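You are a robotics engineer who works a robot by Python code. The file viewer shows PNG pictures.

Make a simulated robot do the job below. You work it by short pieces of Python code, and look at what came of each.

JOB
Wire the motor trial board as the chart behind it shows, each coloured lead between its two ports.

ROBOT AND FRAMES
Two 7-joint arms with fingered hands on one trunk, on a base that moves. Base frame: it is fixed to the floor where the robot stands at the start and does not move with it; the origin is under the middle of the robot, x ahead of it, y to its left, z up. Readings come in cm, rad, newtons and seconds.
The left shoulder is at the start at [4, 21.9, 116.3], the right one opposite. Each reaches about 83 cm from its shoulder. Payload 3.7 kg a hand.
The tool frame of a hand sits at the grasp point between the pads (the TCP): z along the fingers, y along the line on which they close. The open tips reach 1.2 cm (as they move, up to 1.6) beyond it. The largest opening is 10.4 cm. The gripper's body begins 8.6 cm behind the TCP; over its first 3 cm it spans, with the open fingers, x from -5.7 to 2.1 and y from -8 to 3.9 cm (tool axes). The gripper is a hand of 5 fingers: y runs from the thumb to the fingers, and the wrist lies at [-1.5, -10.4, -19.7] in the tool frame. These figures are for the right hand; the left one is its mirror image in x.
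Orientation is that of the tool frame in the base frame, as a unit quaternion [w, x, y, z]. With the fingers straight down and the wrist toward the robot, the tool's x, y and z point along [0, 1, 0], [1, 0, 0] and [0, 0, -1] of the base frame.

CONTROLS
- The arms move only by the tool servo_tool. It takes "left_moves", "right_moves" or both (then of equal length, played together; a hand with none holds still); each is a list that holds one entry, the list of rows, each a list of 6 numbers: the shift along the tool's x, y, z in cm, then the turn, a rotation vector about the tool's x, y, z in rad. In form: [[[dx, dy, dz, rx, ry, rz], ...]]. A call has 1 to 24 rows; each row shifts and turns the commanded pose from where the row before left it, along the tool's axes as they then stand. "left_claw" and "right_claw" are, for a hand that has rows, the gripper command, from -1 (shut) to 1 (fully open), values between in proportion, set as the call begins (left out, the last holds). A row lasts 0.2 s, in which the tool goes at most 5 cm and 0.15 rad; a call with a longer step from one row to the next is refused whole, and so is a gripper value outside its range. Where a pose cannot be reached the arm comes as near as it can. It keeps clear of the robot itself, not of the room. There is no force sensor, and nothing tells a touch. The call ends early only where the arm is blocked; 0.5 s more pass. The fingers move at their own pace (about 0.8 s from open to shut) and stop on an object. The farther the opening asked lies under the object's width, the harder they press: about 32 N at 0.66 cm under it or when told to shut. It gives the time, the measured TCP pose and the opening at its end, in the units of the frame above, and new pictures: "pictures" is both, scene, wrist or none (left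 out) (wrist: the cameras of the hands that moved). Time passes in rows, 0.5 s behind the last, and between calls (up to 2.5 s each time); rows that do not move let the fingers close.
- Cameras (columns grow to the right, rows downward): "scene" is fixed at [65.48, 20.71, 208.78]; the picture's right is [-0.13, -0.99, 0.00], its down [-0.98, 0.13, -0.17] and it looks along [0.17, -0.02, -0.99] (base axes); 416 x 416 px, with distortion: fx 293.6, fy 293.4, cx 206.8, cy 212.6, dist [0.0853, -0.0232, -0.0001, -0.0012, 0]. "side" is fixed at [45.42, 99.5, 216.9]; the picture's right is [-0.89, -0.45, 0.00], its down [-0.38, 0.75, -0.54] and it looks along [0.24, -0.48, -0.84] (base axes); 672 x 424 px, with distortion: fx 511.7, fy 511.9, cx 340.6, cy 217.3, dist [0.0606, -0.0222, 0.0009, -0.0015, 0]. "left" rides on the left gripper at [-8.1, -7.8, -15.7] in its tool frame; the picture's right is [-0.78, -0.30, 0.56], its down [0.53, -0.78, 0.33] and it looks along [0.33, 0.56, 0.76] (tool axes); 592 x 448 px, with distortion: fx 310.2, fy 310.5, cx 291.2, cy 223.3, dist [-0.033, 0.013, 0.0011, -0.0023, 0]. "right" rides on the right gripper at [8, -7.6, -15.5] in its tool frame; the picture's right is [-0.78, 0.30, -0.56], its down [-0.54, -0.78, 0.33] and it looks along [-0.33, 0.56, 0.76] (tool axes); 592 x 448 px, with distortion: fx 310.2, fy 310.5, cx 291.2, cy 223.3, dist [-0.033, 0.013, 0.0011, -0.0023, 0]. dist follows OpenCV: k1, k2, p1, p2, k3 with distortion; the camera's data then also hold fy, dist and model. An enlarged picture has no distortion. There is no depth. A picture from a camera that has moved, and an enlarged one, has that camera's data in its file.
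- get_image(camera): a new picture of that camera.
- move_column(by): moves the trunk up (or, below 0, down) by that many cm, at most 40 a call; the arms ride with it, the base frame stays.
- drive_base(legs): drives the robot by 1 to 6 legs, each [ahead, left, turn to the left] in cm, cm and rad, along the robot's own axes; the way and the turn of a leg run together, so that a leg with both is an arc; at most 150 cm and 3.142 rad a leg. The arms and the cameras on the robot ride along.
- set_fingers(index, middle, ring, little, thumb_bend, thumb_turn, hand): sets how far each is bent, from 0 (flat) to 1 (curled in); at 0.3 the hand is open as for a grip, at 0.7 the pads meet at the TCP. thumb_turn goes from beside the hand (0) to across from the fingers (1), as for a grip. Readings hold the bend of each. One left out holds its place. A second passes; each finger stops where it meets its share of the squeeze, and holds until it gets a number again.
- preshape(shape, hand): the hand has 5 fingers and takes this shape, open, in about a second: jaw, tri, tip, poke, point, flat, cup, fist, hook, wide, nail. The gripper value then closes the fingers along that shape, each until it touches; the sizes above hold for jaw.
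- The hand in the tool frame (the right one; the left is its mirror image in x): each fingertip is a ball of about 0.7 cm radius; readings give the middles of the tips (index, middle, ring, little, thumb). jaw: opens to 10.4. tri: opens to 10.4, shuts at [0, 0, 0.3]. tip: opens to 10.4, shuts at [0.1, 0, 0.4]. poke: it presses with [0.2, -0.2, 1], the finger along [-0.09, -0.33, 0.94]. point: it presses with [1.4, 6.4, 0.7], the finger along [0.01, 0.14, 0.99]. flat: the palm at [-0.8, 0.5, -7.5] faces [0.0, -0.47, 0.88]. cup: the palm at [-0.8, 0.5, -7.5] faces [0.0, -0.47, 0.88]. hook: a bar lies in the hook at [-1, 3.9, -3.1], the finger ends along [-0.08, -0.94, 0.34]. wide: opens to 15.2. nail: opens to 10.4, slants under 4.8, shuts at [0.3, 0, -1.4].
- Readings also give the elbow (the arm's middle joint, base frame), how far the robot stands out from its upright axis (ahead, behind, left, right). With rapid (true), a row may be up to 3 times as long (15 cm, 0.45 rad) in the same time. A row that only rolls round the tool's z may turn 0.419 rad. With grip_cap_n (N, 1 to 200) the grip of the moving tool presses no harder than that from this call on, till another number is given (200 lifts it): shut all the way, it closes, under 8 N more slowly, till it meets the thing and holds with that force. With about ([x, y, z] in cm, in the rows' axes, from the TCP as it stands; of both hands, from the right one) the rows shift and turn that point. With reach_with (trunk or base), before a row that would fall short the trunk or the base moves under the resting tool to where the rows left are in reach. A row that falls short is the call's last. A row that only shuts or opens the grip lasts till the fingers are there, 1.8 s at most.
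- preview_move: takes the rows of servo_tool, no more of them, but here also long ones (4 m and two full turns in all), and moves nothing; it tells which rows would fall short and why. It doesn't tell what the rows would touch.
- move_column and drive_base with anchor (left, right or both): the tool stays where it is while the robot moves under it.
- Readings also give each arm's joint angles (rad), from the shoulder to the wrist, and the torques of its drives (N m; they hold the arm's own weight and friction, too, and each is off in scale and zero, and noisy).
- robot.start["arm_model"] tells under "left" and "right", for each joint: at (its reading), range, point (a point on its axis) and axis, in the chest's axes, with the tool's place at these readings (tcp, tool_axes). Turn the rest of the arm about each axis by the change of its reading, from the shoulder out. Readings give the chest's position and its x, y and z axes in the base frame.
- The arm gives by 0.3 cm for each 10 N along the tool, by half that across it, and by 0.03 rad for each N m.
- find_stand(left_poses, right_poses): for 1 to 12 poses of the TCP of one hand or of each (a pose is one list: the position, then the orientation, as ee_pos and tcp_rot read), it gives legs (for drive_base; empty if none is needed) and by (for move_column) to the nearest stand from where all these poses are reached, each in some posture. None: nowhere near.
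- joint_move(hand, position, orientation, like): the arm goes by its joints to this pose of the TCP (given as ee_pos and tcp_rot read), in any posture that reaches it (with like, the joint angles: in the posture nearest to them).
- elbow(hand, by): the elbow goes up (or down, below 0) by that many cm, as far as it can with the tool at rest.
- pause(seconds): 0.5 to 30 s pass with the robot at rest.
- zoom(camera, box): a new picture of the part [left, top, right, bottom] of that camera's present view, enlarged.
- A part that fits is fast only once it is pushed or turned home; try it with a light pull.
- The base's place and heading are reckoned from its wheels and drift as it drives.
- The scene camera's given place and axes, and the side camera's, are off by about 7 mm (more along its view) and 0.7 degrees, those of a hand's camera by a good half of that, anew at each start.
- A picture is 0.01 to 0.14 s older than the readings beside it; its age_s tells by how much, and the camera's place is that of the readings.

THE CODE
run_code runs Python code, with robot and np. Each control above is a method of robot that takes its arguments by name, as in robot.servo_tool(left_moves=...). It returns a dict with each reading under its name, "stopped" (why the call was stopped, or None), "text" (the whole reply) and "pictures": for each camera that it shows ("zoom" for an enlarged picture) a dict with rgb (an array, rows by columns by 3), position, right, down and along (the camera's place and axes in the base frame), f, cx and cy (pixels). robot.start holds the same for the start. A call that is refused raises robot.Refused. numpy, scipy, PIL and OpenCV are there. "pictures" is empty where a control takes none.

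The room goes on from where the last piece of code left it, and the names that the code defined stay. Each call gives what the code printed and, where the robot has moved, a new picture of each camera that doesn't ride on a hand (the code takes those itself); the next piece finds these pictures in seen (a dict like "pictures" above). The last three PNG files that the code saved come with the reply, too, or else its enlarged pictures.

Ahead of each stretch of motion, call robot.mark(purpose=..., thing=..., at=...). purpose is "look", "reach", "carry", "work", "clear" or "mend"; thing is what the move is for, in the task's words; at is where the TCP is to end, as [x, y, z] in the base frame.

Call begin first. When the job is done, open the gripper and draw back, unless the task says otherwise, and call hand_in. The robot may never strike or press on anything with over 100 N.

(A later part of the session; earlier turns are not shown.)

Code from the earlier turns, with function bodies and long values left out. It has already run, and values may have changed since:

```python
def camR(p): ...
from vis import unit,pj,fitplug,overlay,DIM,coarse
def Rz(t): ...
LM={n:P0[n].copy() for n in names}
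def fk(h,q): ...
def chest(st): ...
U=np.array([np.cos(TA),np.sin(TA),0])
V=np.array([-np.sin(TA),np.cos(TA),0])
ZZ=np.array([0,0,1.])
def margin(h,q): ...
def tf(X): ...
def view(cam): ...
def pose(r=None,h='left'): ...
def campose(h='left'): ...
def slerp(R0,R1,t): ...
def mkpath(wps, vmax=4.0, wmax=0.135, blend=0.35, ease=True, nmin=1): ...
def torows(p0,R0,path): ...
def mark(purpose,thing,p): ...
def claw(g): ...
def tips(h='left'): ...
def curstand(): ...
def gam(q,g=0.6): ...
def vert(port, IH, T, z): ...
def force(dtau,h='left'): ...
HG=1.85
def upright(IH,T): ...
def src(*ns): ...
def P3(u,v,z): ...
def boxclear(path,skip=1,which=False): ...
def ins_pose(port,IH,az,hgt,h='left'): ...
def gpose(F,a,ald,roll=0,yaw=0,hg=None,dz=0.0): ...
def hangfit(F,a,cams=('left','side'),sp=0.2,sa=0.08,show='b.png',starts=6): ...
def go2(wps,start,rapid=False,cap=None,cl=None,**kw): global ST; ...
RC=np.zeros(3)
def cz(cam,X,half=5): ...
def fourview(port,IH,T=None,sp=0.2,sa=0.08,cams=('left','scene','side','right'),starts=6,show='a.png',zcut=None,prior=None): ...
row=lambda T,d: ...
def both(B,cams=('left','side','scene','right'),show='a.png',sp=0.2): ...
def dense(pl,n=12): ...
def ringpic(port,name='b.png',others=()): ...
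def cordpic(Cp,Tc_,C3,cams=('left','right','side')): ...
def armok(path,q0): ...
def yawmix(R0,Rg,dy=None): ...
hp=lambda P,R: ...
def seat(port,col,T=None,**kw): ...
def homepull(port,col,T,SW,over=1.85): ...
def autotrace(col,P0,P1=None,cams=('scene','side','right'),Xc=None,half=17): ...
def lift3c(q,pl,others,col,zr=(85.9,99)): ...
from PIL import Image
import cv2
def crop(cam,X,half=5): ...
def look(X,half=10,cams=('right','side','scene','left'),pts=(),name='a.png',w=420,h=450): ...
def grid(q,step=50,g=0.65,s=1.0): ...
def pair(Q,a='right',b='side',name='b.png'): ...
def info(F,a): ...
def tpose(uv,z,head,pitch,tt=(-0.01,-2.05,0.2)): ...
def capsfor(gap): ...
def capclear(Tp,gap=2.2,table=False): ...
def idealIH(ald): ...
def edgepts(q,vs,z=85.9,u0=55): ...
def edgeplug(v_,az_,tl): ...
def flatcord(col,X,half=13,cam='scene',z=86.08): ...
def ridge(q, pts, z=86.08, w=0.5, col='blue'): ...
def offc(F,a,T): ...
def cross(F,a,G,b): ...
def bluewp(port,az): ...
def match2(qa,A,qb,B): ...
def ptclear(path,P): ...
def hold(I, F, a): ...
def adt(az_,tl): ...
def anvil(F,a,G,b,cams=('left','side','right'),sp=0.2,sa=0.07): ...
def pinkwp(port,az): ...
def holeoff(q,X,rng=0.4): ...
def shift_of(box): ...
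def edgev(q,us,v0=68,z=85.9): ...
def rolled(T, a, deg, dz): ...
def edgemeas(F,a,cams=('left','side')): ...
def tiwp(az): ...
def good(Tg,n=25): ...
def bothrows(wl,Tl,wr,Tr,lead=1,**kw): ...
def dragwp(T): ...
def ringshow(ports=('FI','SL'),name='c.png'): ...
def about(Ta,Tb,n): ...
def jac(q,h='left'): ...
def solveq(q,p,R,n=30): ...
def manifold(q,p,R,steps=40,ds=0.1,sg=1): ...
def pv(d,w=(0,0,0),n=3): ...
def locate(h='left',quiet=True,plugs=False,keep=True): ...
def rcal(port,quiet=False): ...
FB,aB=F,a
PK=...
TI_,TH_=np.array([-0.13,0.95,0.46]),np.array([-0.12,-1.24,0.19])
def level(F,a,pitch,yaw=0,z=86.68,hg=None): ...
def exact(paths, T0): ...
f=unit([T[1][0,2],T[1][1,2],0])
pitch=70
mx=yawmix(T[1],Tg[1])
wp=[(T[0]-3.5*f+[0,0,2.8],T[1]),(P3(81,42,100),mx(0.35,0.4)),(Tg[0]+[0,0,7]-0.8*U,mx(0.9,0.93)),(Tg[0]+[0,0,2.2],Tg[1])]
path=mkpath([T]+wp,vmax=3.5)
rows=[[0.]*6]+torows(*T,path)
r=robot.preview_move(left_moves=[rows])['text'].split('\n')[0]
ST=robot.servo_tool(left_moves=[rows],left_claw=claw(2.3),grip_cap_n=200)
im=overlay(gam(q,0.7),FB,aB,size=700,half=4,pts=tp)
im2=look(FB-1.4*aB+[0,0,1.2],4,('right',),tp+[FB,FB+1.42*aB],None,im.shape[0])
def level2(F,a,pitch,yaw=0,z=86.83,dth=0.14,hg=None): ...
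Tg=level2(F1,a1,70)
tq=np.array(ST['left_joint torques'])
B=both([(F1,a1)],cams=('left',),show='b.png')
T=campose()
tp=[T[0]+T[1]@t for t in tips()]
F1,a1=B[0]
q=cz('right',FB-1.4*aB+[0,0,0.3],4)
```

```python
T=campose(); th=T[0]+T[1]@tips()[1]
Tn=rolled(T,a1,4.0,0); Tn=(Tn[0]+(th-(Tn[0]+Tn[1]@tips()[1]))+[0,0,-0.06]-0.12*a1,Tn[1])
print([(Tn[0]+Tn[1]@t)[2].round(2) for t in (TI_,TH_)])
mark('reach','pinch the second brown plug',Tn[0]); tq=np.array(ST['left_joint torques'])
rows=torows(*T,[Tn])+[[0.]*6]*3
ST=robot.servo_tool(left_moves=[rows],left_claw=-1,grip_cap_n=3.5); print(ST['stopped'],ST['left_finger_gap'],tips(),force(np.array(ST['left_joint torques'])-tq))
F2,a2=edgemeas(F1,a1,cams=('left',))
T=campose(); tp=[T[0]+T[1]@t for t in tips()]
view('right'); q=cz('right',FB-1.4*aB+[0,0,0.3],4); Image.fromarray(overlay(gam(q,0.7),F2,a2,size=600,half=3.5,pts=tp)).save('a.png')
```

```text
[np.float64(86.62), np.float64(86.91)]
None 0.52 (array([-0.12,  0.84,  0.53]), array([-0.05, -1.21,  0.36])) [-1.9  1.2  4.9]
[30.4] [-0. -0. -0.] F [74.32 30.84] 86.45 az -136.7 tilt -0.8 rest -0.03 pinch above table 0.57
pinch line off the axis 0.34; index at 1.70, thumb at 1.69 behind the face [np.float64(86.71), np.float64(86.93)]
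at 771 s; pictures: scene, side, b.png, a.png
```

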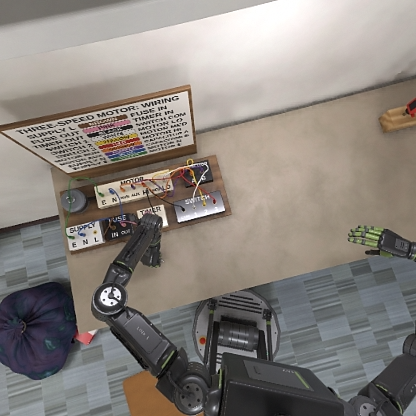

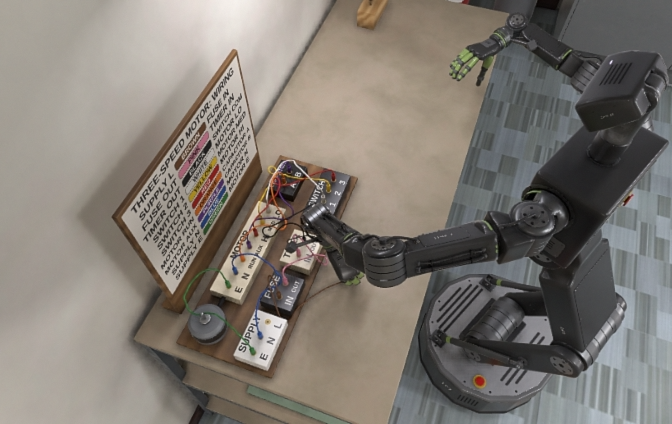

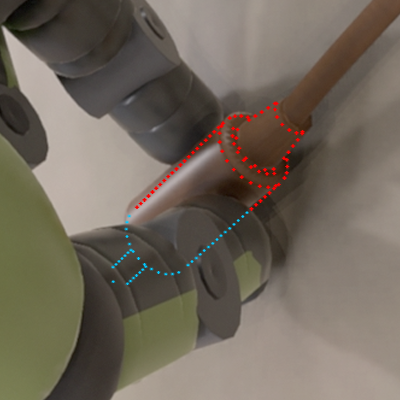

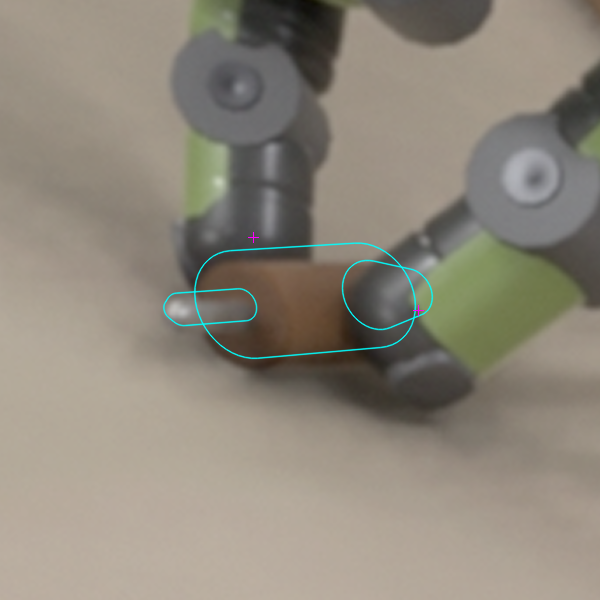

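```python
T=campose(); IH=(T[1].T@(F2-T[0]),T[1].T@a2); az0=np.degrees(np.arctan2(a2@V,a2@U))%360
pin0=F2-1.7*a2; PIN=T[1].T@(pin0-T[0])
def sp(u,v,az,dz):
    R=Rz(np.radians(az-az0))@T[1]; return P3(u,v,pin0[2]+dz)-R@PIN,R
u0,v0=tf(pin0)
wp=[sp(u0-0.5,v0+1.2,az0-2,0.3),sp(72,42,203,0.4),sp(69.8,57,170,0.4),sp(69,65,159,0.3),sp(69,67.05,158,0.2)]
path=mkpath([T]+wp,vmax=3.3); rows=torows(*T,path); r=robot.preview_move(left_moves=[rows])['text'].split('\n')[0]
print(len(rows),r,armok(path,ST['left_joint angles']),boxclear(path,1,True),ptclear(path,PK))
assert r.startswith('every')
mark('carry','second brown plug to the table edge, to seat it deeper in the pinch',wp[-1][0])
ST=robot.servo_tool(left_moves=[rows]); print(ST['stopped'],ST['left_finger_gap'],tips(),np.round(ST['left_joint angles'],2))
T=campose(); F,a=T[0]+T[1]@IH[0],T[1]@IH[1]; info(F,a)
F2,a2,e,n=hangfit(F,a,cams=('left','side')); info(F2,a2); print(offc(F2,a2,T),[(tf(T[0]+T[1]@t).round(2),(T[0]+T[1]@t)[2].round(2)) for t in tips()])
```

```text
12 every row is in reach ('e 0.00 mg 0.22 ac 7.2@0/12', array([ 1.294,  1.81 , -1.924,  1.511,  0.924, -1.192,  1.525])) (1.94, 10, (10, 7)) (np.float64(3.3), 2)
None 0.42 (array([-0.13,  0.74,  0.4 ]), array([-0.06, -1.22,  0.22])) [ 1.6   1.86 -2.11  1.52  0.86 -1.26  1.45]
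F [67.66 67.57] 86.71 az 157.8 tilt -0.9 rest 0.24 pinch above table 0.84
hangfit [29.4  5.1] [-0.01  0.02  0.  ] rest 0.04 tips inside of axis 0.65 side 0.23 along 0.24 [0.95 0.07 0.31]
F [67.71 67.59] 86.6 az 153.7 tilt 1.6 rest 0.04 pinch above table 0.65
pinch line off the axis 0.65; index at 1.63, thumb at 1.76 behind the face [(array([69.61, 67.72]), np.float64(87.1)), (array([68.87, 65.91]), np.float64(87.33))]
at 773 s; pictures: scene, side, b.png
```

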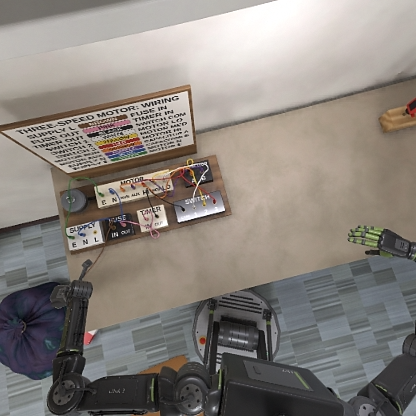

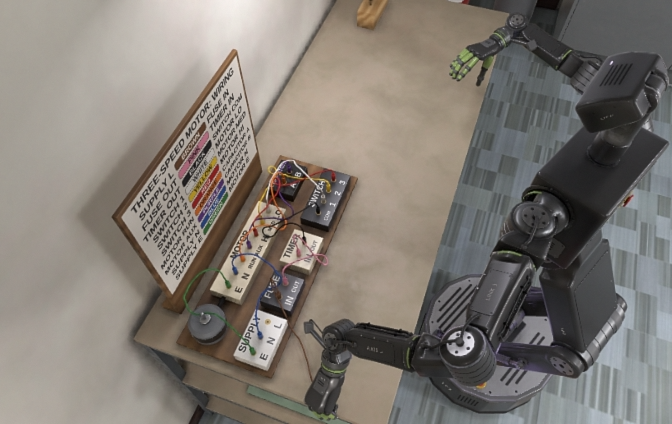

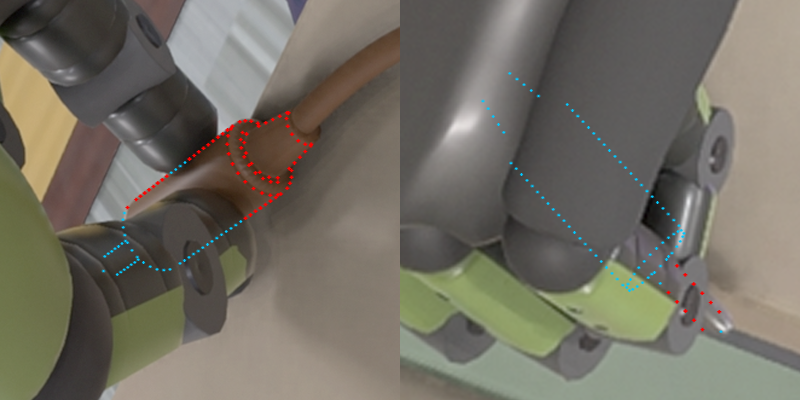

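```python
T=campose(); ah=unit([a2[0],a2[1],0]); TI2,TH2=np.array([-0.13,1.0,0.5]),np.array([-0.1,-1.3,0.22])
best=min((abs((gpose(F2,ah,47,r,2)[1]@(TH2-TI2))[2]-0.64),r) for r in np.arange(-25,25,0.25)); R2=gpose(F2,ah,47,best[1],2)[1]
m0=T[0]+T[1]@((tips()[0]+tips()[1])/2); MM=(TI2+TH2)/2
m1=F2-1.8*ah+0.28*V; m1[2]=86.52
print(best,tf(m0),m0[2],tf(m1))
path=[]; n=5
for k in range(1,n+1):
    t=k/n; s=0.5*t+0.5*(3*t*t-2*t**3); tz=min(1,s*1.25); R_=slerp(T[1],R2,s); m=m0+(m1-m0)*s; m[2]=m0[2]+(m1[2]-m0[2])*s
    Mk=(tips()[0]+tips()[1])/2*(1-s)+MM*s; path.append((m-R_@Mk,R_))
    print([(round(tf(path[-1][0]+R_@x)[1],2),round((path[-1][0]+R_@x)[2],2)) for x in (TI2,TH2)])
rows=torows(*T,path); r=robot.preview_move(left_moves=[rows])['text'].split('\n')[0]; print(r,boxclear(path,1,True),np.abs(np.array(rows)[:,3:]).max())
assert r.startswith('every')
mark('work','seat the second brown plug deeper in the pinch',path[-1][0]); tq=np.array(ST['left_joint torques'])
ST=robot.servo_tool(left_moves=[rows],left_claw=-1,grip_cap_n=1.2); print(ST['stopped'],ST['left_finger_gap'],tips(),force(np.array(ST['left_joint torques'])-tq))
F2,a2=edgemeas(F2+0.28*V,ah); T=campose(); at_=T[1].T@a2; print('alpha',np.degrees(np.arctan2(at_[0],at_[2])),at_.round(2))
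```

```text
(np.float64(0.0006090482253916507), np.float64(10.5)) [69.239 66.817] 87.21303382034165 [69.322 67.068]
[(np.float64(67.99), np.float64(86.87)), (np.float64(65.85), np.float64(87.24))]
[(np.float64(68.03), np.float64(86.69)), (np.float64(65.9), np.float64(87.14))]
[(np.float64(68.06), np.float64(86.5)), (np.float64(65.95), np.float64(87.02))]
[(np.float64(68.09), np.float64(86.32)), (np.float64(65.99), np.float64(86.91))]
[(np.float64(68.11), np.float64(86.2)), (np.float64(66.02), np.float64(86.84))]
every row is in reach (0.99, 4, (10, 7)) 0.10064270904847979
None 0.32 (array([-0.11,  0.85,  0.53]), array([ 0.18, -1.5 ,  0.33])) [ 1.1 -1.4  1.1]
[31.8 41.8] [-0.1  -0.08 -0.01] F [67.75 68.11] 86.51 az 149.3 tilt 1.2 rest -0.03 pinch above table 0.57
pinch line off the axis -0.22; index at 1.43, thumb at 1.60 behind the face [np.float64(85.9), np.float64(86.67)]
alpha 49.10909207522167 [0.75 0.11 0.65]
at 775 s; pictures: scene, side, b.png
```

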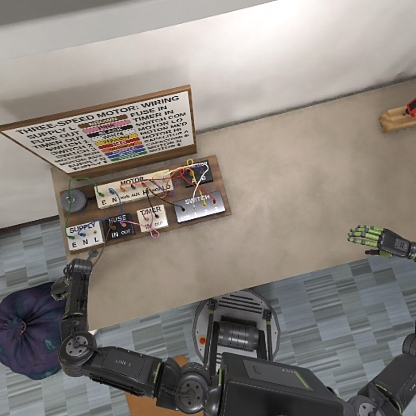

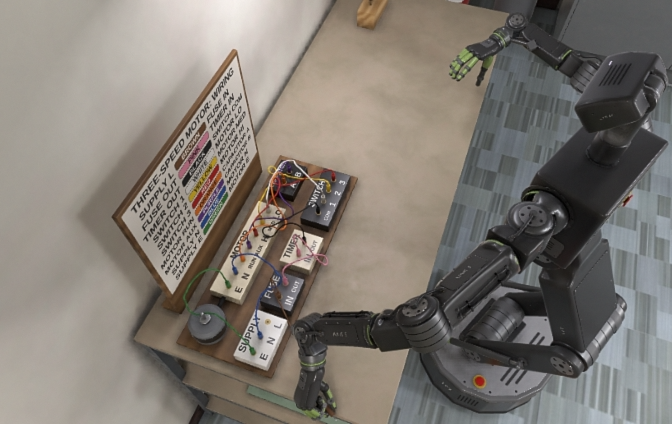

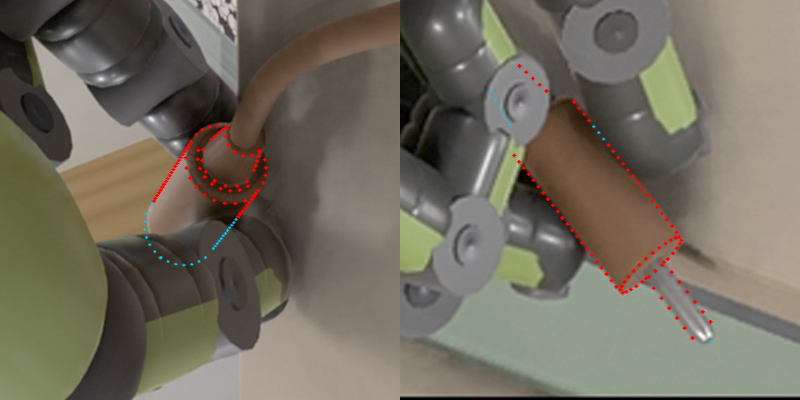

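```python
T=campose()
for k in range(2):
    F3,a3,e,n=hangfit(F2+np.random.randn(3)*0.05*k,a2,cams=('left','side'),starts=10,sp=0.15,show='b.png'); print(offc(F3,a3,T)); info(F3,a3)
F4,a4,e,n=hangfit(F2,a2,cams=('left',),starts=10,sp=0.15,show=None); print(offc(F4,a4,T)); info(F4,a4)
tp=[T[0]+T[1]@t for t in tips()]; print([tf(x).round(2) for x in tp])
view('right'); q=cz('right',F2-1.4*a2,4); Image.fromarray(overlay(gam(q,0.7),F2,a2,size=700,half=3.5,pts=tp)).save('a.png')
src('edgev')
```

```text
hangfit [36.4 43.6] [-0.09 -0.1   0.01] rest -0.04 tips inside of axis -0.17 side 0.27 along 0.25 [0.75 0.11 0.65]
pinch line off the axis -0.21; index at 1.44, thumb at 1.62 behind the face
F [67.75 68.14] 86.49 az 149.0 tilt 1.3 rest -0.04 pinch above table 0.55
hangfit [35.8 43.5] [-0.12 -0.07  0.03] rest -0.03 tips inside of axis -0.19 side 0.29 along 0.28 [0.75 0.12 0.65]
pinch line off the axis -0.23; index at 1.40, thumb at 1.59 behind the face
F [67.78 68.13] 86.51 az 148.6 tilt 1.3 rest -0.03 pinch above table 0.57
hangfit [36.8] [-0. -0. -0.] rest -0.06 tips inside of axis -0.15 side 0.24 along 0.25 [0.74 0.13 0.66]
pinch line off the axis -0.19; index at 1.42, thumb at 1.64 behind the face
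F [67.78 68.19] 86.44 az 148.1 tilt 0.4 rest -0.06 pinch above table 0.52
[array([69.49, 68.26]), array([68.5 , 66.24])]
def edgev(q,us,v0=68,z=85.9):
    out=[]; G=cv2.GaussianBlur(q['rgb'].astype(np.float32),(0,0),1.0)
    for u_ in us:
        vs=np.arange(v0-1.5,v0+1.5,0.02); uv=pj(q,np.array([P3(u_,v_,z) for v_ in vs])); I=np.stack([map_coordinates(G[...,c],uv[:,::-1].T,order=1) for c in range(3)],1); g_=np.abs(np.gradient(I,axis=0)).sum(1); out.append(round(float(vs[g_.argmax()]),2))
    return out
at 775 s; pictures: b.png, a.png
```

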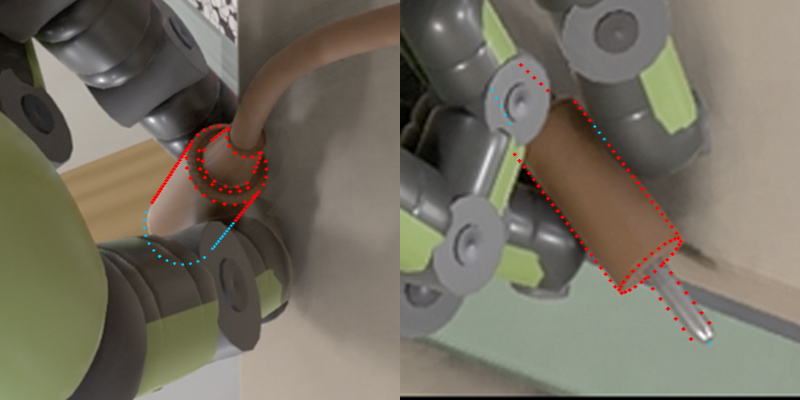

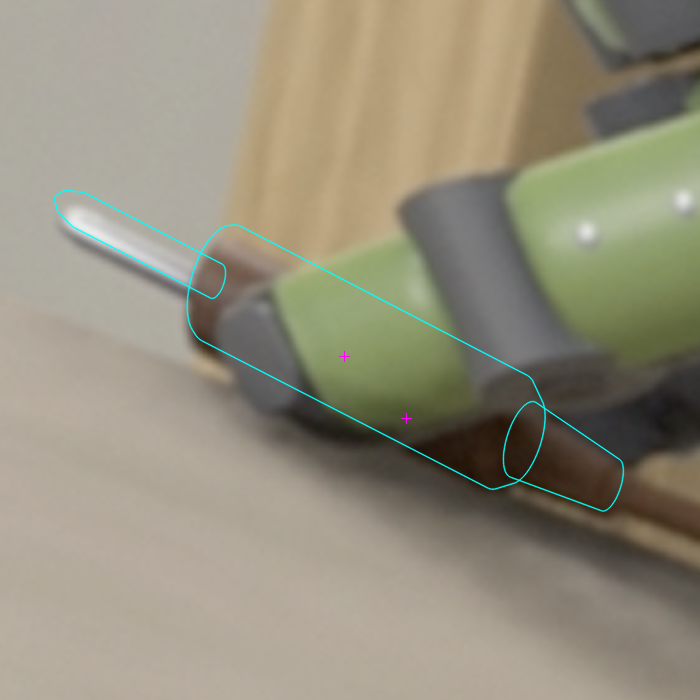

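```python
T=campose(); F2,a2=F3,a3; IH=(T[1].T@(F2-T[0]),T[1].T@a2); print(IH)
for az in (-5,0,8): print(az,boxclear([ins_pose('SL',IH,az,h_) for h_ in (0.5,-0.5,-1.5)],1,True))
mark('carry','brown lead to SUPPLY L',ins_pose('SL',IH,0,0.6)[0])
ST=robot.servo_tool(left_moves=[[row(T,0.15*ZZ),row(T,0.4*ZZ),row(T,0.6*ZZ)]],left_claw=-1,grip_cap_n=6)
print(ST['stopped'],ST['left_finger_gap'],tips())
T=campose(); F,a=T[0]+T[1]@IH[0],T[1]@IH[1]
F1,a1,e,n=hangfit(F,a,cams=('left','side'),starts=10); T=campose(); print(offc(F1,a1,T)); info(F1,a1)
IH=(T[1].T@(F1-T[0]),T[1].T@a1); print(IH,np.degrees(np.arctan2(IH[1][0],IH[1][2])))
for az in (-5,0,8): print(az,boxclear([ins_pose('SL',IH,az,h_) for h_ in (0.5,-0.5,-1.5)],1,True))
```

```text
(array([ 1.3  , -0.07 ,  1.228]), array([0.753, 0.118, 0.647]))
-5 (0.0, 1, (10, 26))
0 (0.21, 1, (10, 26))
8 (0.61, 1, (10, 26))
None 0.2 (array([-0.12,  0.89,  0.53]), array([ 0.08, -1.35,  0.32]))
hangfit [27.  37.8] [-0.02  0.02 -0.04] rest 0.78 tips inside of axis -0.04 side 0.03 along 0.19 [ 0.75 -0.02  0.67]
pinch line off the axis -0.12; index at 1.62, thumb at 1.56 behind the face
F [67.66 67.74] 87.34 az 156.9 tilt 1.6 rest 0.78 pinch above table 1.39
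(array([ 1.23 , -0.071,  1.416]), array([ 0.746, -0.024,  0.666])) 48.230356134182145
-5 (0.39, 2, (10, 26))
0 (0.59, 2, (10, 26))
8 (0.95, 2, (10, 26))
at 777 s; pictures: scene, side, b.png
```

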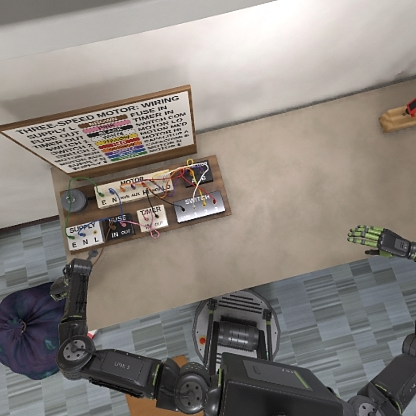

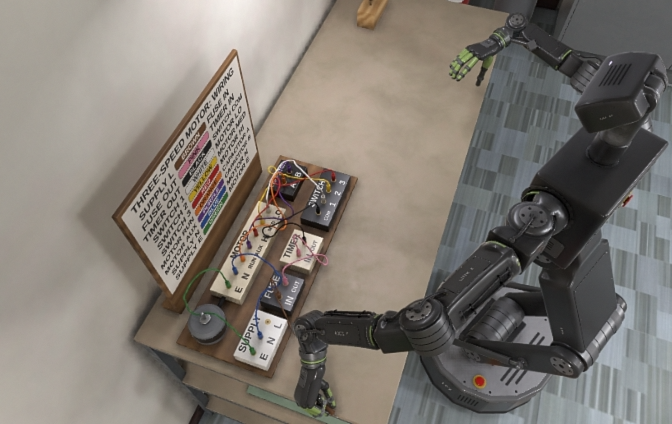

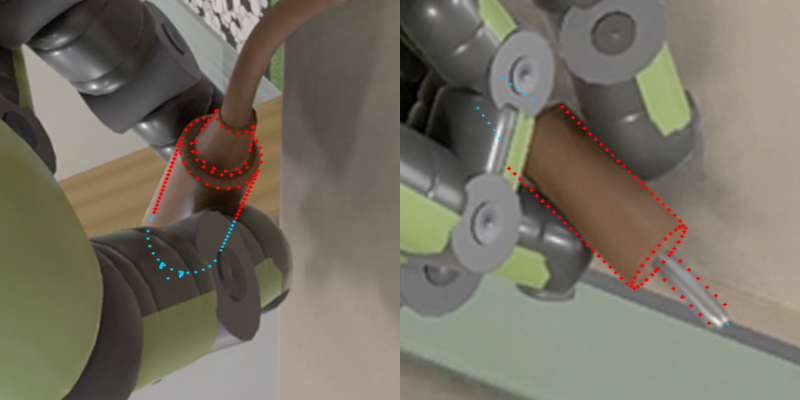

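```python
TG=campose(); port='SL'
def slwp(az):
    pg,Rg=ins_pose('SL',IH,az,0.7); mx=yawmix(TG[1],Rg); uvg=tf(pg)
    return [(P3(70.3,65.5,93),mx(0.1,0.15)),(P3(78,58.5,97.5),mx(0.55,0.65)),(pg+[0,0,2.4]-1.8*U,mx(0.97,1)),(pg,Rg)]
for az in (-5,0,5,10,15):
    wp=slwp(az); path=mkpath([TG]+wp,vmax=3.5,wmax=0.135); dn=mkpath([wp[-1],ins_pose('SL',IH,az,-3.4)],vmax=1.0)
    extra=[(dn[-1][0]+0.6*U-0.6*V,dn[-1][1])]
    print(az,len(path),exact([path,dn,extra],TG),boxclear(path[3:]+dn[:3],1,True),armok(path+dn,ST['left_joint angles']))
im=look(P3(84,56,88),17,('scene','side'),[LM['SL']],None,700); Image.fromarray(im).save('a.png')
```

```text
-5 15 every row is in reach (0.39, 14, (10, 26)) ('e 0.08 mg 0.03 ac 12.7@0/21', array([ 1.925,  1.598, -2.536,  1.616,  0.302, -0.946,  2.972]))
0 15 every row is in reach (0.59, 14, (10, 26)) ('e 0.10 mg 0.03 ac 12.7@0/21', array([ 1.937,  1.567, -2.536,  1.614,  0.38 , -1.021,  2.972]))
5 15 every row is in reach (0.81, 14, (10, 26)) ('e 0.14 mg 0.03 ac 12.6@20/21', array([ 1.949,  1.532, -2.536,  1.601,  0.462, -1.086,  2.972]))
10 15 every row is in reach (1.04, 14, (10, 26)) ('e 0.00 mg 0.06 ac 9.4@20/21', array([-0.09 ,  1.037, -0.005,  1.547,  0.002, -1.357,  2.622]))
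15 16 every row is in reach (1.28, 15, (10, 26)) ('e 0.00 mg 0.04 ac 8.7@21/22', array([ 0.022,  1.095, -0.177,  1.512,  0.06 , -1.444,  2.739]))
at 777 s; pictures: scene, side, a.png
```

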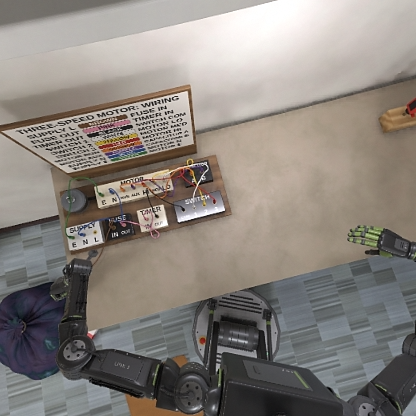

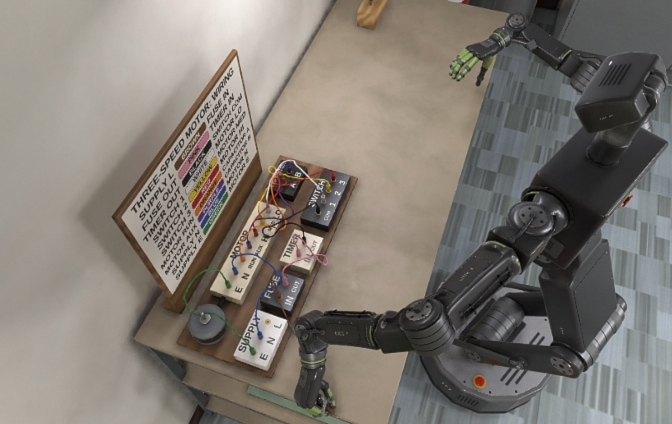

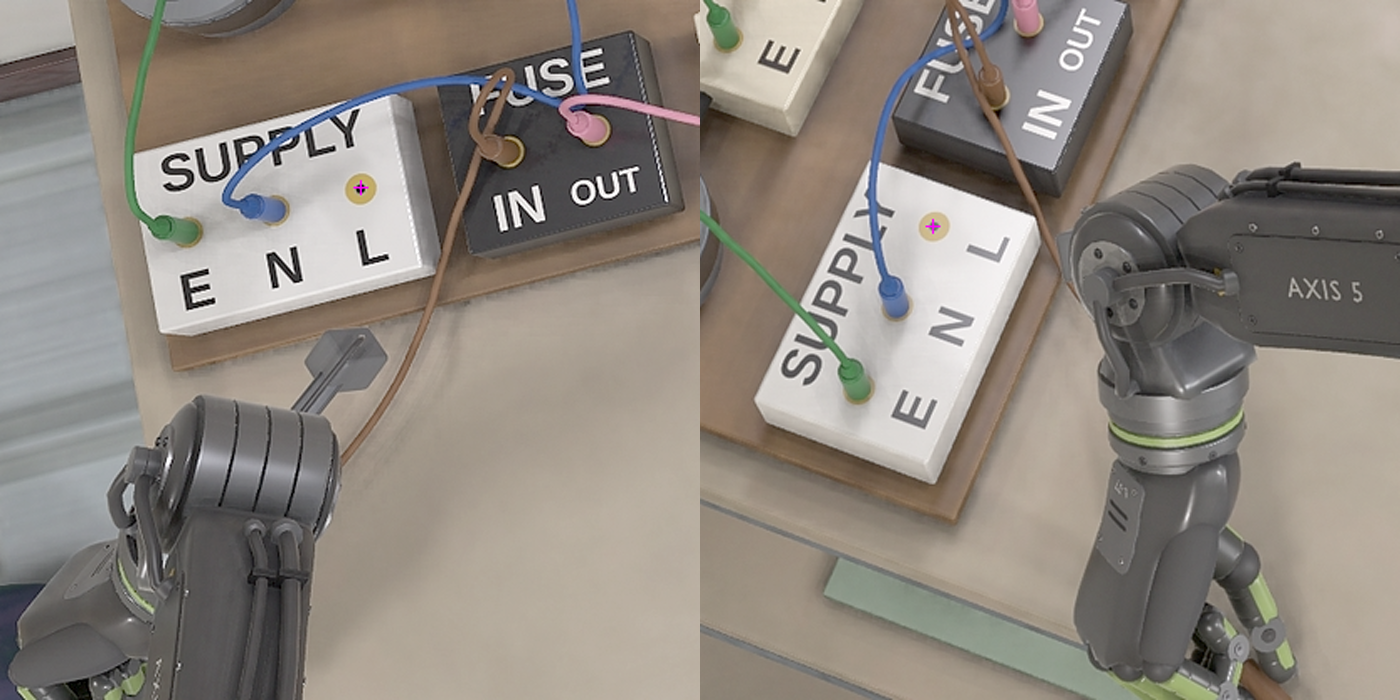

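```python
az=-4; wp=slwp(az); mark('carry','brown lead to SUPPLY L',wp[-1][0])
go2(wp,TG,vmax=3.5,wmax=0.135)
rcal('SL'); print(RC)
T,IH2,pics=fourview('SL',IH,sp=.25,sa=.12,starts=10)
Image.fromarray(np.hstack([cv2.resize(ringshow(name=None),(700,450)),look(LM['SL']+[0,0,1],9,('scene','side'),[LM['SL']],None,450)])).save('c.png')
print(exact([mkpath([T,vert('SL',IH2,T,0.3),vert('SL',IH2,T,-3.4)],vmax=0.5)],T))
```

```text
go2 15 rows; off [-0.08  0.28  0.22] gap 0.03 clock 780.1 q [ 1.9   1.66 -2.4   1.69  0.27 -1.04  2.93] (array([-0.12,  0.89,  0.53]), array([ 0.08, -1.35,  0.32]))
rcal [('SL', [0.07, 0.16], 0.14)] [-0.1  -0.06 -0.26]
[-0.104 -0.063 -0.26 ]
locate: no marks
rcal: no ring
[31.7 38.8 35.1 25.3] [-0.04  0.04  0.01] tip u -0.43 v 0.28 z 0.84 lean u -3.4 v 3.1 [ 1.38 -0.04  1.34] [0.79 0.03 0.61]
left hand would fall short: row 6, 8, 10 (row 6: joint 3, 7 at its end (1 is at the shoulder); short by 0.7 cm and 0.0 rad; another posture of the arm reaches the last po
at 780 s; pictures: scene, side, a.png, c.png
```

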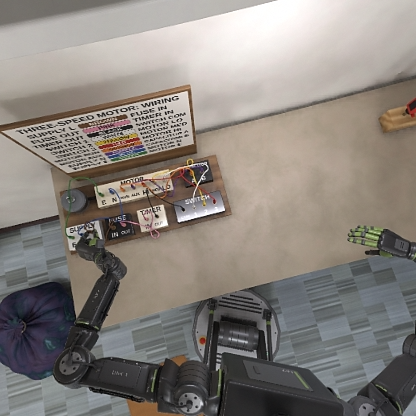

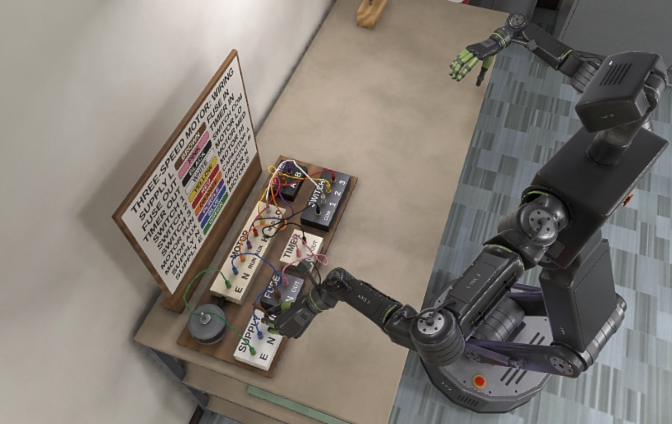

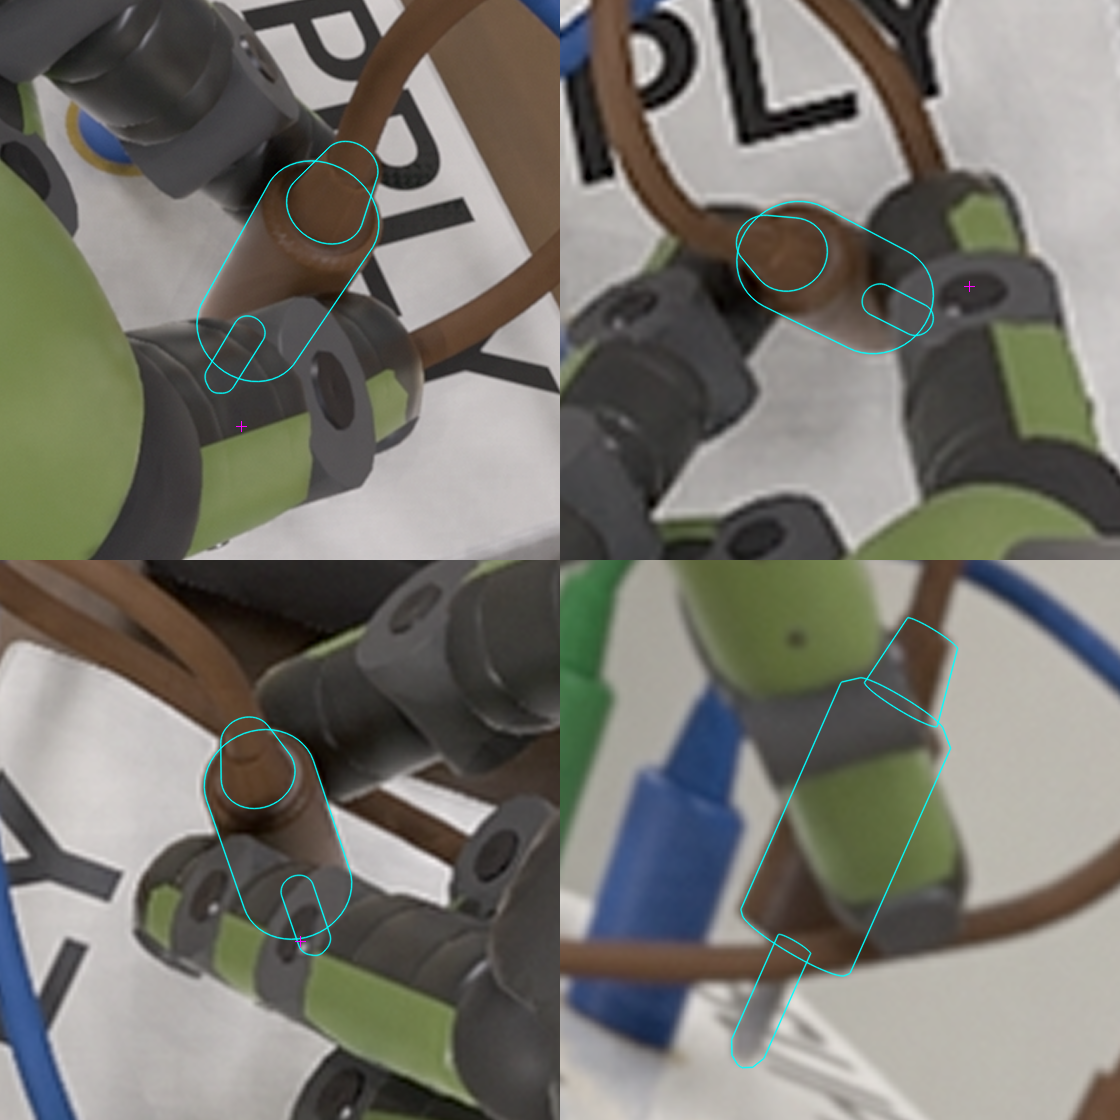

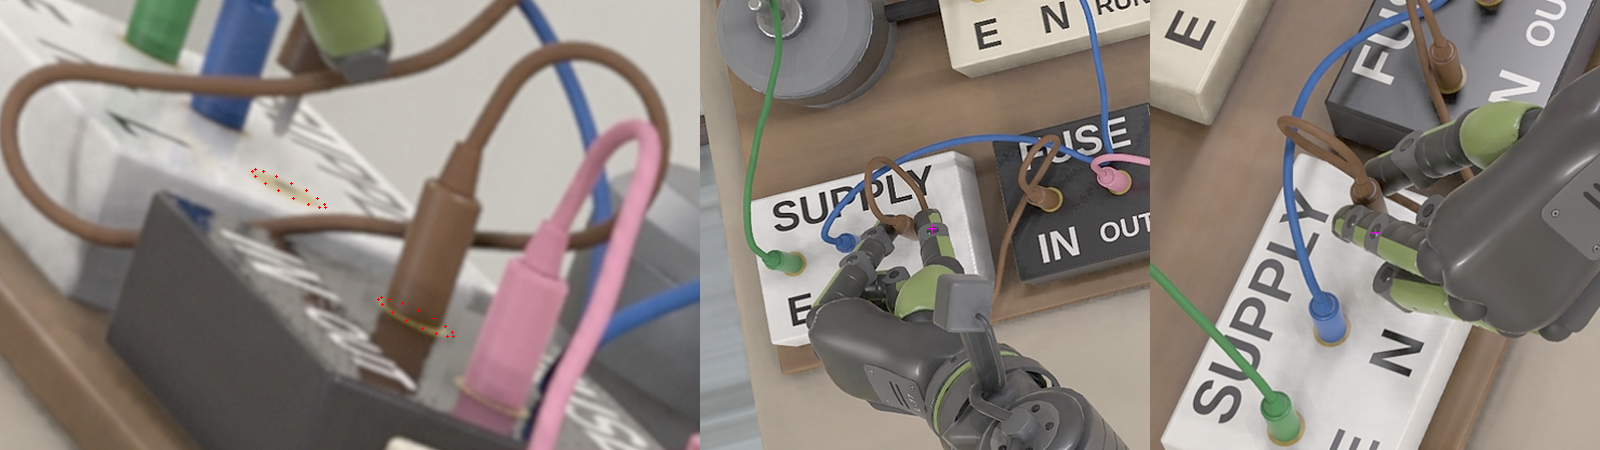

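```python
T=campose(); F5,a5,e,n=hangfit(T[0]+T[1]@IH[0],T[1]@IH2[1],cams=('left',),show=None,starts=8); print(offc(F5,a5,T))
q0=np.array(ST['left_joint angles']); Rc,tc=chest(curstand()); x0,R0_,_,_=fk('left',q0)
Ru=upright(IH2,T); 
for dyaw in (0,5):
  Rn=Rz(np.radians(dyaw))@Ru
  for hg in (0.3,-3.3):
    pn,_=vert('SL',IH2,(None,Rn),hg)
    for dz in (0,4,6,8,10):
        xp=x0+Rc.T@(pn-T[0])+[0,0,dz]; Rp=Rc.T@Rn@T[1].T@Rc@R0_
        M=np.vstack([manifold(q0,xp,Rp,14,0.12,1),manifold(q0,xp,Rp,14,0.12,-1)]); mg=[margin('left',x) for x in M]; k=int(np.argmax(mg))
        print(dyaw,hg,dz,'best margin %.2f'%mg[k],M[k].round(2))
```

```text
hangfit [35.4] [-0. -0. -0.] rest 6.34 tips inside of axis -0.05 side 0.10 along 0.23 [0.76 0.05 0.64]
pinch line off the axis -0.12; index at 1.53, thumb at 1.62 behind the face
0 0.3 0 best margin -0.02 [ 2.08  1.68 -2.58  1.68  0.22 -1.    3.01]
0 0.3 4 best margin 0.18 [ 2.05  1.76 -2.38  1.74  0.29 -1.05  2.82]
0 0.3 6 best margin 0.25 [ 1.98  1.77 -2.26  1.77  0.33 -1.08  2.75]
0 0.3 8 best margin 0.33 [ 2.01  1.8  -2.21  1.79  0.36 -1.11  2.67]
0 0.3 10 best margin 0.40 [ 2.04  1.81 -2.16  1.8   0.4  -1.15  2.59]
0 -3.3 0 best margin -0.25 [ 0.65  1.56 -1.35  1.6   0.17 -0.95  3.25]
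0 -3.3 4 best margin -0.00 [ 2.08  1.7  -2.57  1.68  0.22 -1.    2.99]
0 -3.3 6 best margin 0.10 [ 2.02  1.73 -2.43  1.72  0.26 -1.03  2.9 ]
0 -3.3 8 best margin 0.19 [ 2.05  1.77 -2.37  1.75  0.29 -1.06  2.8 ]
0 -3.3 10 best margin 0.27 [ 1.99  1.78 -2.25  1.77  0.34 -1.08  2.74]
5 0.3 0 best margin -0.11 [ 2.06  1.61 -2.62  1.67  0.27 -1.09  3.11]
5 0.3 4 best margin 0.09 [ 2.04  1.7  -2.41  1.74  0.31 -1.15  2.91]
5 0.3 6 best margin 0.18 [ 2.07  1.73 -2.36  1.76  0.34 -1.19  2.82]
5 0.3 8 best margin 0.26 [ 2.1   1.76 -2.3   1.78  0.36 -1.22  2.74]
5 0.3 10 best margin 0.32 [ 2.04  1.76 -2.19  1.8   0.4  -1.25  2.69]
5 -3.3 0 best margin -0.23 [ 0.67  1.52 -1.33  1.6   0.22 -1.05  3.23]
5 -3.3 4 best margin -0.08 [ 2.07  1.62 -2.6   1.68  0.27 -1.1   3.08]
5 -3.3 6 best margin 0.03 [ 2.11  1.68 -2.53  1.71  0.29 -1.13  2.97]
5 -3.3 8 best margin 0.11 [ 2.05  1.71 -2.4   1.74  0.32 -1.16  2.89]
5 -3.3 10 best margin 0.20 [ 2.08  1.74 -2.34  1.77  0.34 -1.19  2.8 ]
at 780 s; pictures: 4777_zoom.png
```

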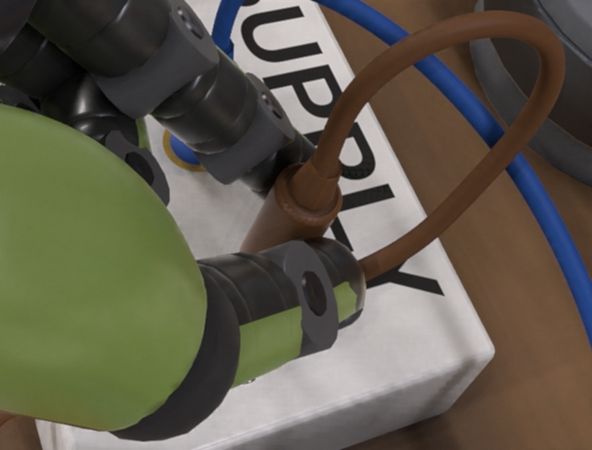

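```python
T=campose(); p0=T[0].copy()
mark('carry','brown lead to SUPPLY L: trunk down for the press',p0)
ST=robot.move_column(by=-7,anchor='both'); print(ST['stopped'],ST['clock'],np.round(ST['left_joint angles'],2),ST['chest position'],ST['right_ee_pos'],tips())
view('left'); print(campose()[0]-p0)
rcal('SL'); print(RC)
Image.fromarray(ringshow(name=None)).save('c.png')
T,IH2,pics=fourview('SL',(IH[0],IH2[1]),sp=.25,sa=.08,starts=10)
print(exact([mkpath([T,vert('SL',IH2,(None,upright(IH2,T)),0.3),vert('SL',IH2,(None,upright(IH2,T)),-3.4)],vmax=0.5)],T))
```

```text
None 782.0 [ 1.89  1.76 -2.12  1.78  0.39 -1.15  2.64] [24.42, 9.47, 115.29] [65.03, -33.4, 101.11] (array([-0.11,  0.78,  0.51]), array([ 0.02, -1.38,  0.37]))
[ 0.043  0.114 -0.087]
rcal: no ring
[-0.104 -0.063 -0.26 ]
locate: no marks
rcal: no ring
[32.1 33.2 35.9 15.5] [-0.03 -0.03 -0.01] tip u -0.31 v 0.23 z 0.80 lean u -1.7 v 2.6 [ 1.31 -0.12  1.32] [0.77 0.02 0.64]
every row is in reach
at 782 s; pictures: scene, side, c.png, a.png
```

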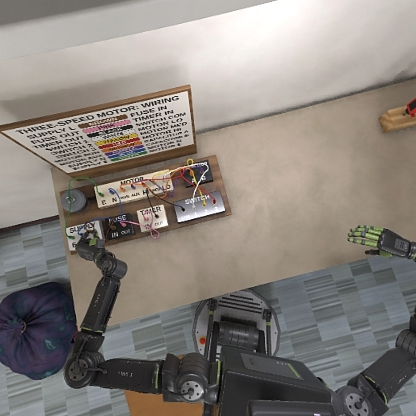

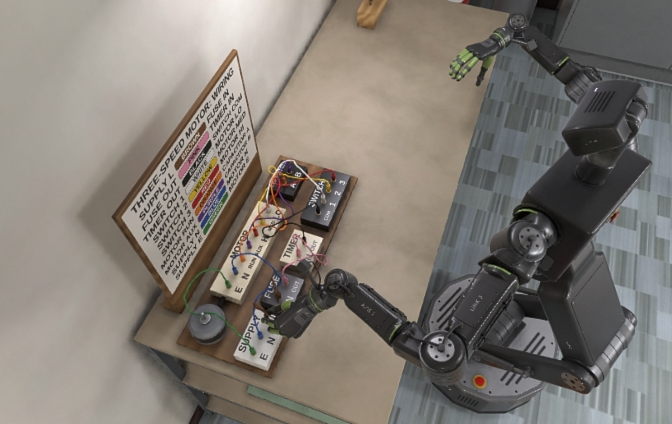

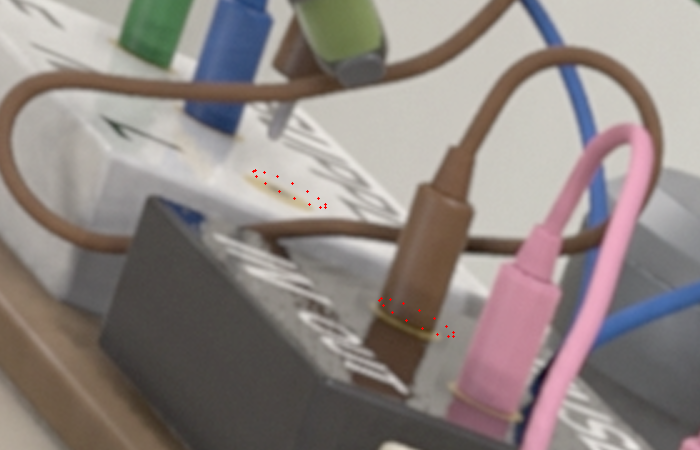

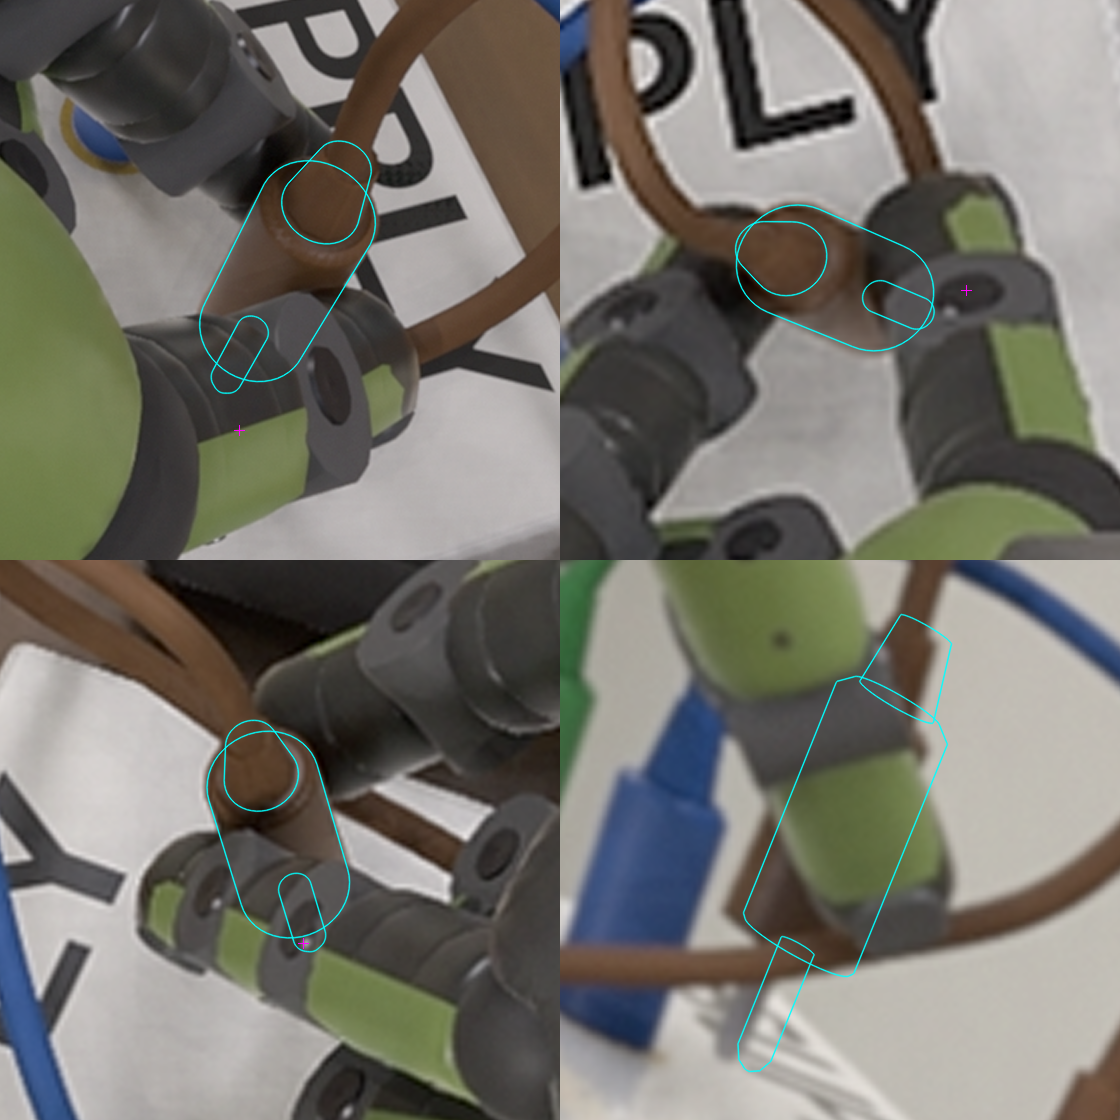

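```python
def ringoff2(q,X,rng=0.45,r0=0.3,r1=0.77):
    k=4; im=cv2.resize(q['rgb'],None,fx=k,fy=k,interpolation=cv2.INTER_CUBIC).astype(np.float32); R_,G_,B_=im[...,0]+1,im[...,1],im[...,2]
    s=np.clip((R_-B_)/R_,0,0.3)*(G_/R_>0.8)*(R_>130)
    ppc=q['f']/((X-q['position'])@camR(q)[:,2]); t=np.linspace(0,2*np.pi,60); circ=lambda r:(pj(q,X+r*np.c_[np.cos(t),np.sin(t),0*t])+0.5)*k-0.5
    c=circ(r1+0.3); m=int(rng*ppc*k); lo=np.floor(c.min(0)).astype(int)-12; hi=np.ceil(c.max(0)).astype(int)+12
    Tm=np.zeros((hi[1]-lo[1],hi[0]-lo[0]),np.float32)
    for r,v in((r1,1),(r0,0.3)): cv2.fillPoly(Tm,[((circ(r)-lo)*16).round().astype(np.int32)],v,cv2.LINE_8,4)
    Tm=cv2.GaussianBlur(Tm,(0,0),3)
    M=cv2.matchTemplate(s[lo[1]-m:hi[1]+m,lo[0]-m:hi[0]+m].astype(np.float32),Tm,cv2.TM_CCOEFF_NORMED); j,i=np.unravel_index(M.argmax(),M.shape)
    return np.array([i-m,j-m])/k/ppc,float(M.max())
def rcal(port,quiet=False):
    global RC
    view('right'); X=LM['SL']; q=cz('right',X+[0,0,1],7); d,sc=ringoff2(q,X)
    if sc<0.55: print('rcal: no ring %.2f'%sc); return
    dd=unit(X-q['position']); e1=unit(np.cross(q['down'],dd)); e2=np.cross(dd,e1); RC=RC-d[0]*e1-d[1]*e2
    print('rcal',d.round(2),round(sc,2),RC.round(2))
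rcal('SL'); rcal('SL'); Image.fromarray(ringshow(name=None)).save('c.png')
T,IH2,pics=fourview('SL',(IH[0],IH2[1]),sp=.25,sa=.08,starts=12,cams=('scene','side','right'),show='b.png')
T,IH2,pics=fourview('SL',IH2,sp=.15,sa=.06,starts=10)
```

```text
rcal [-0.24  0.07] 0.89 [ 0.1  -0.1  -0.12]
rcal [0.01 0.03] 0.88 [ 0.08 -0.09 -0.1 ]
locate: no marks
rcal [0. 0.] 0.89 [ 0.08 -0.09 -0.1 ]
[37.2 36.3 27. ] [-0.01 -0.01  0.  ] tip u -0.36 v 0.27 z 0.92 lean u -2.8 v 3.4 [ 1.26 -0.11  1.21] [0.78 0.03 0.62]
locate: no marks
rcal [0. 0.] 0.89 [ 0.08 -0.09 -0.1 ]
[33.7 35.3 35.9 27.1] [ 0.01 -0.02 -0.01] tip u -0.36 v 0.23 z 0.93 lean u -2.7 v 2.9 [ 1.26 -0.13  1.19] [0.78 0.02 0.62]
at 782 s; pictures: c.png, b.png, a.png
```

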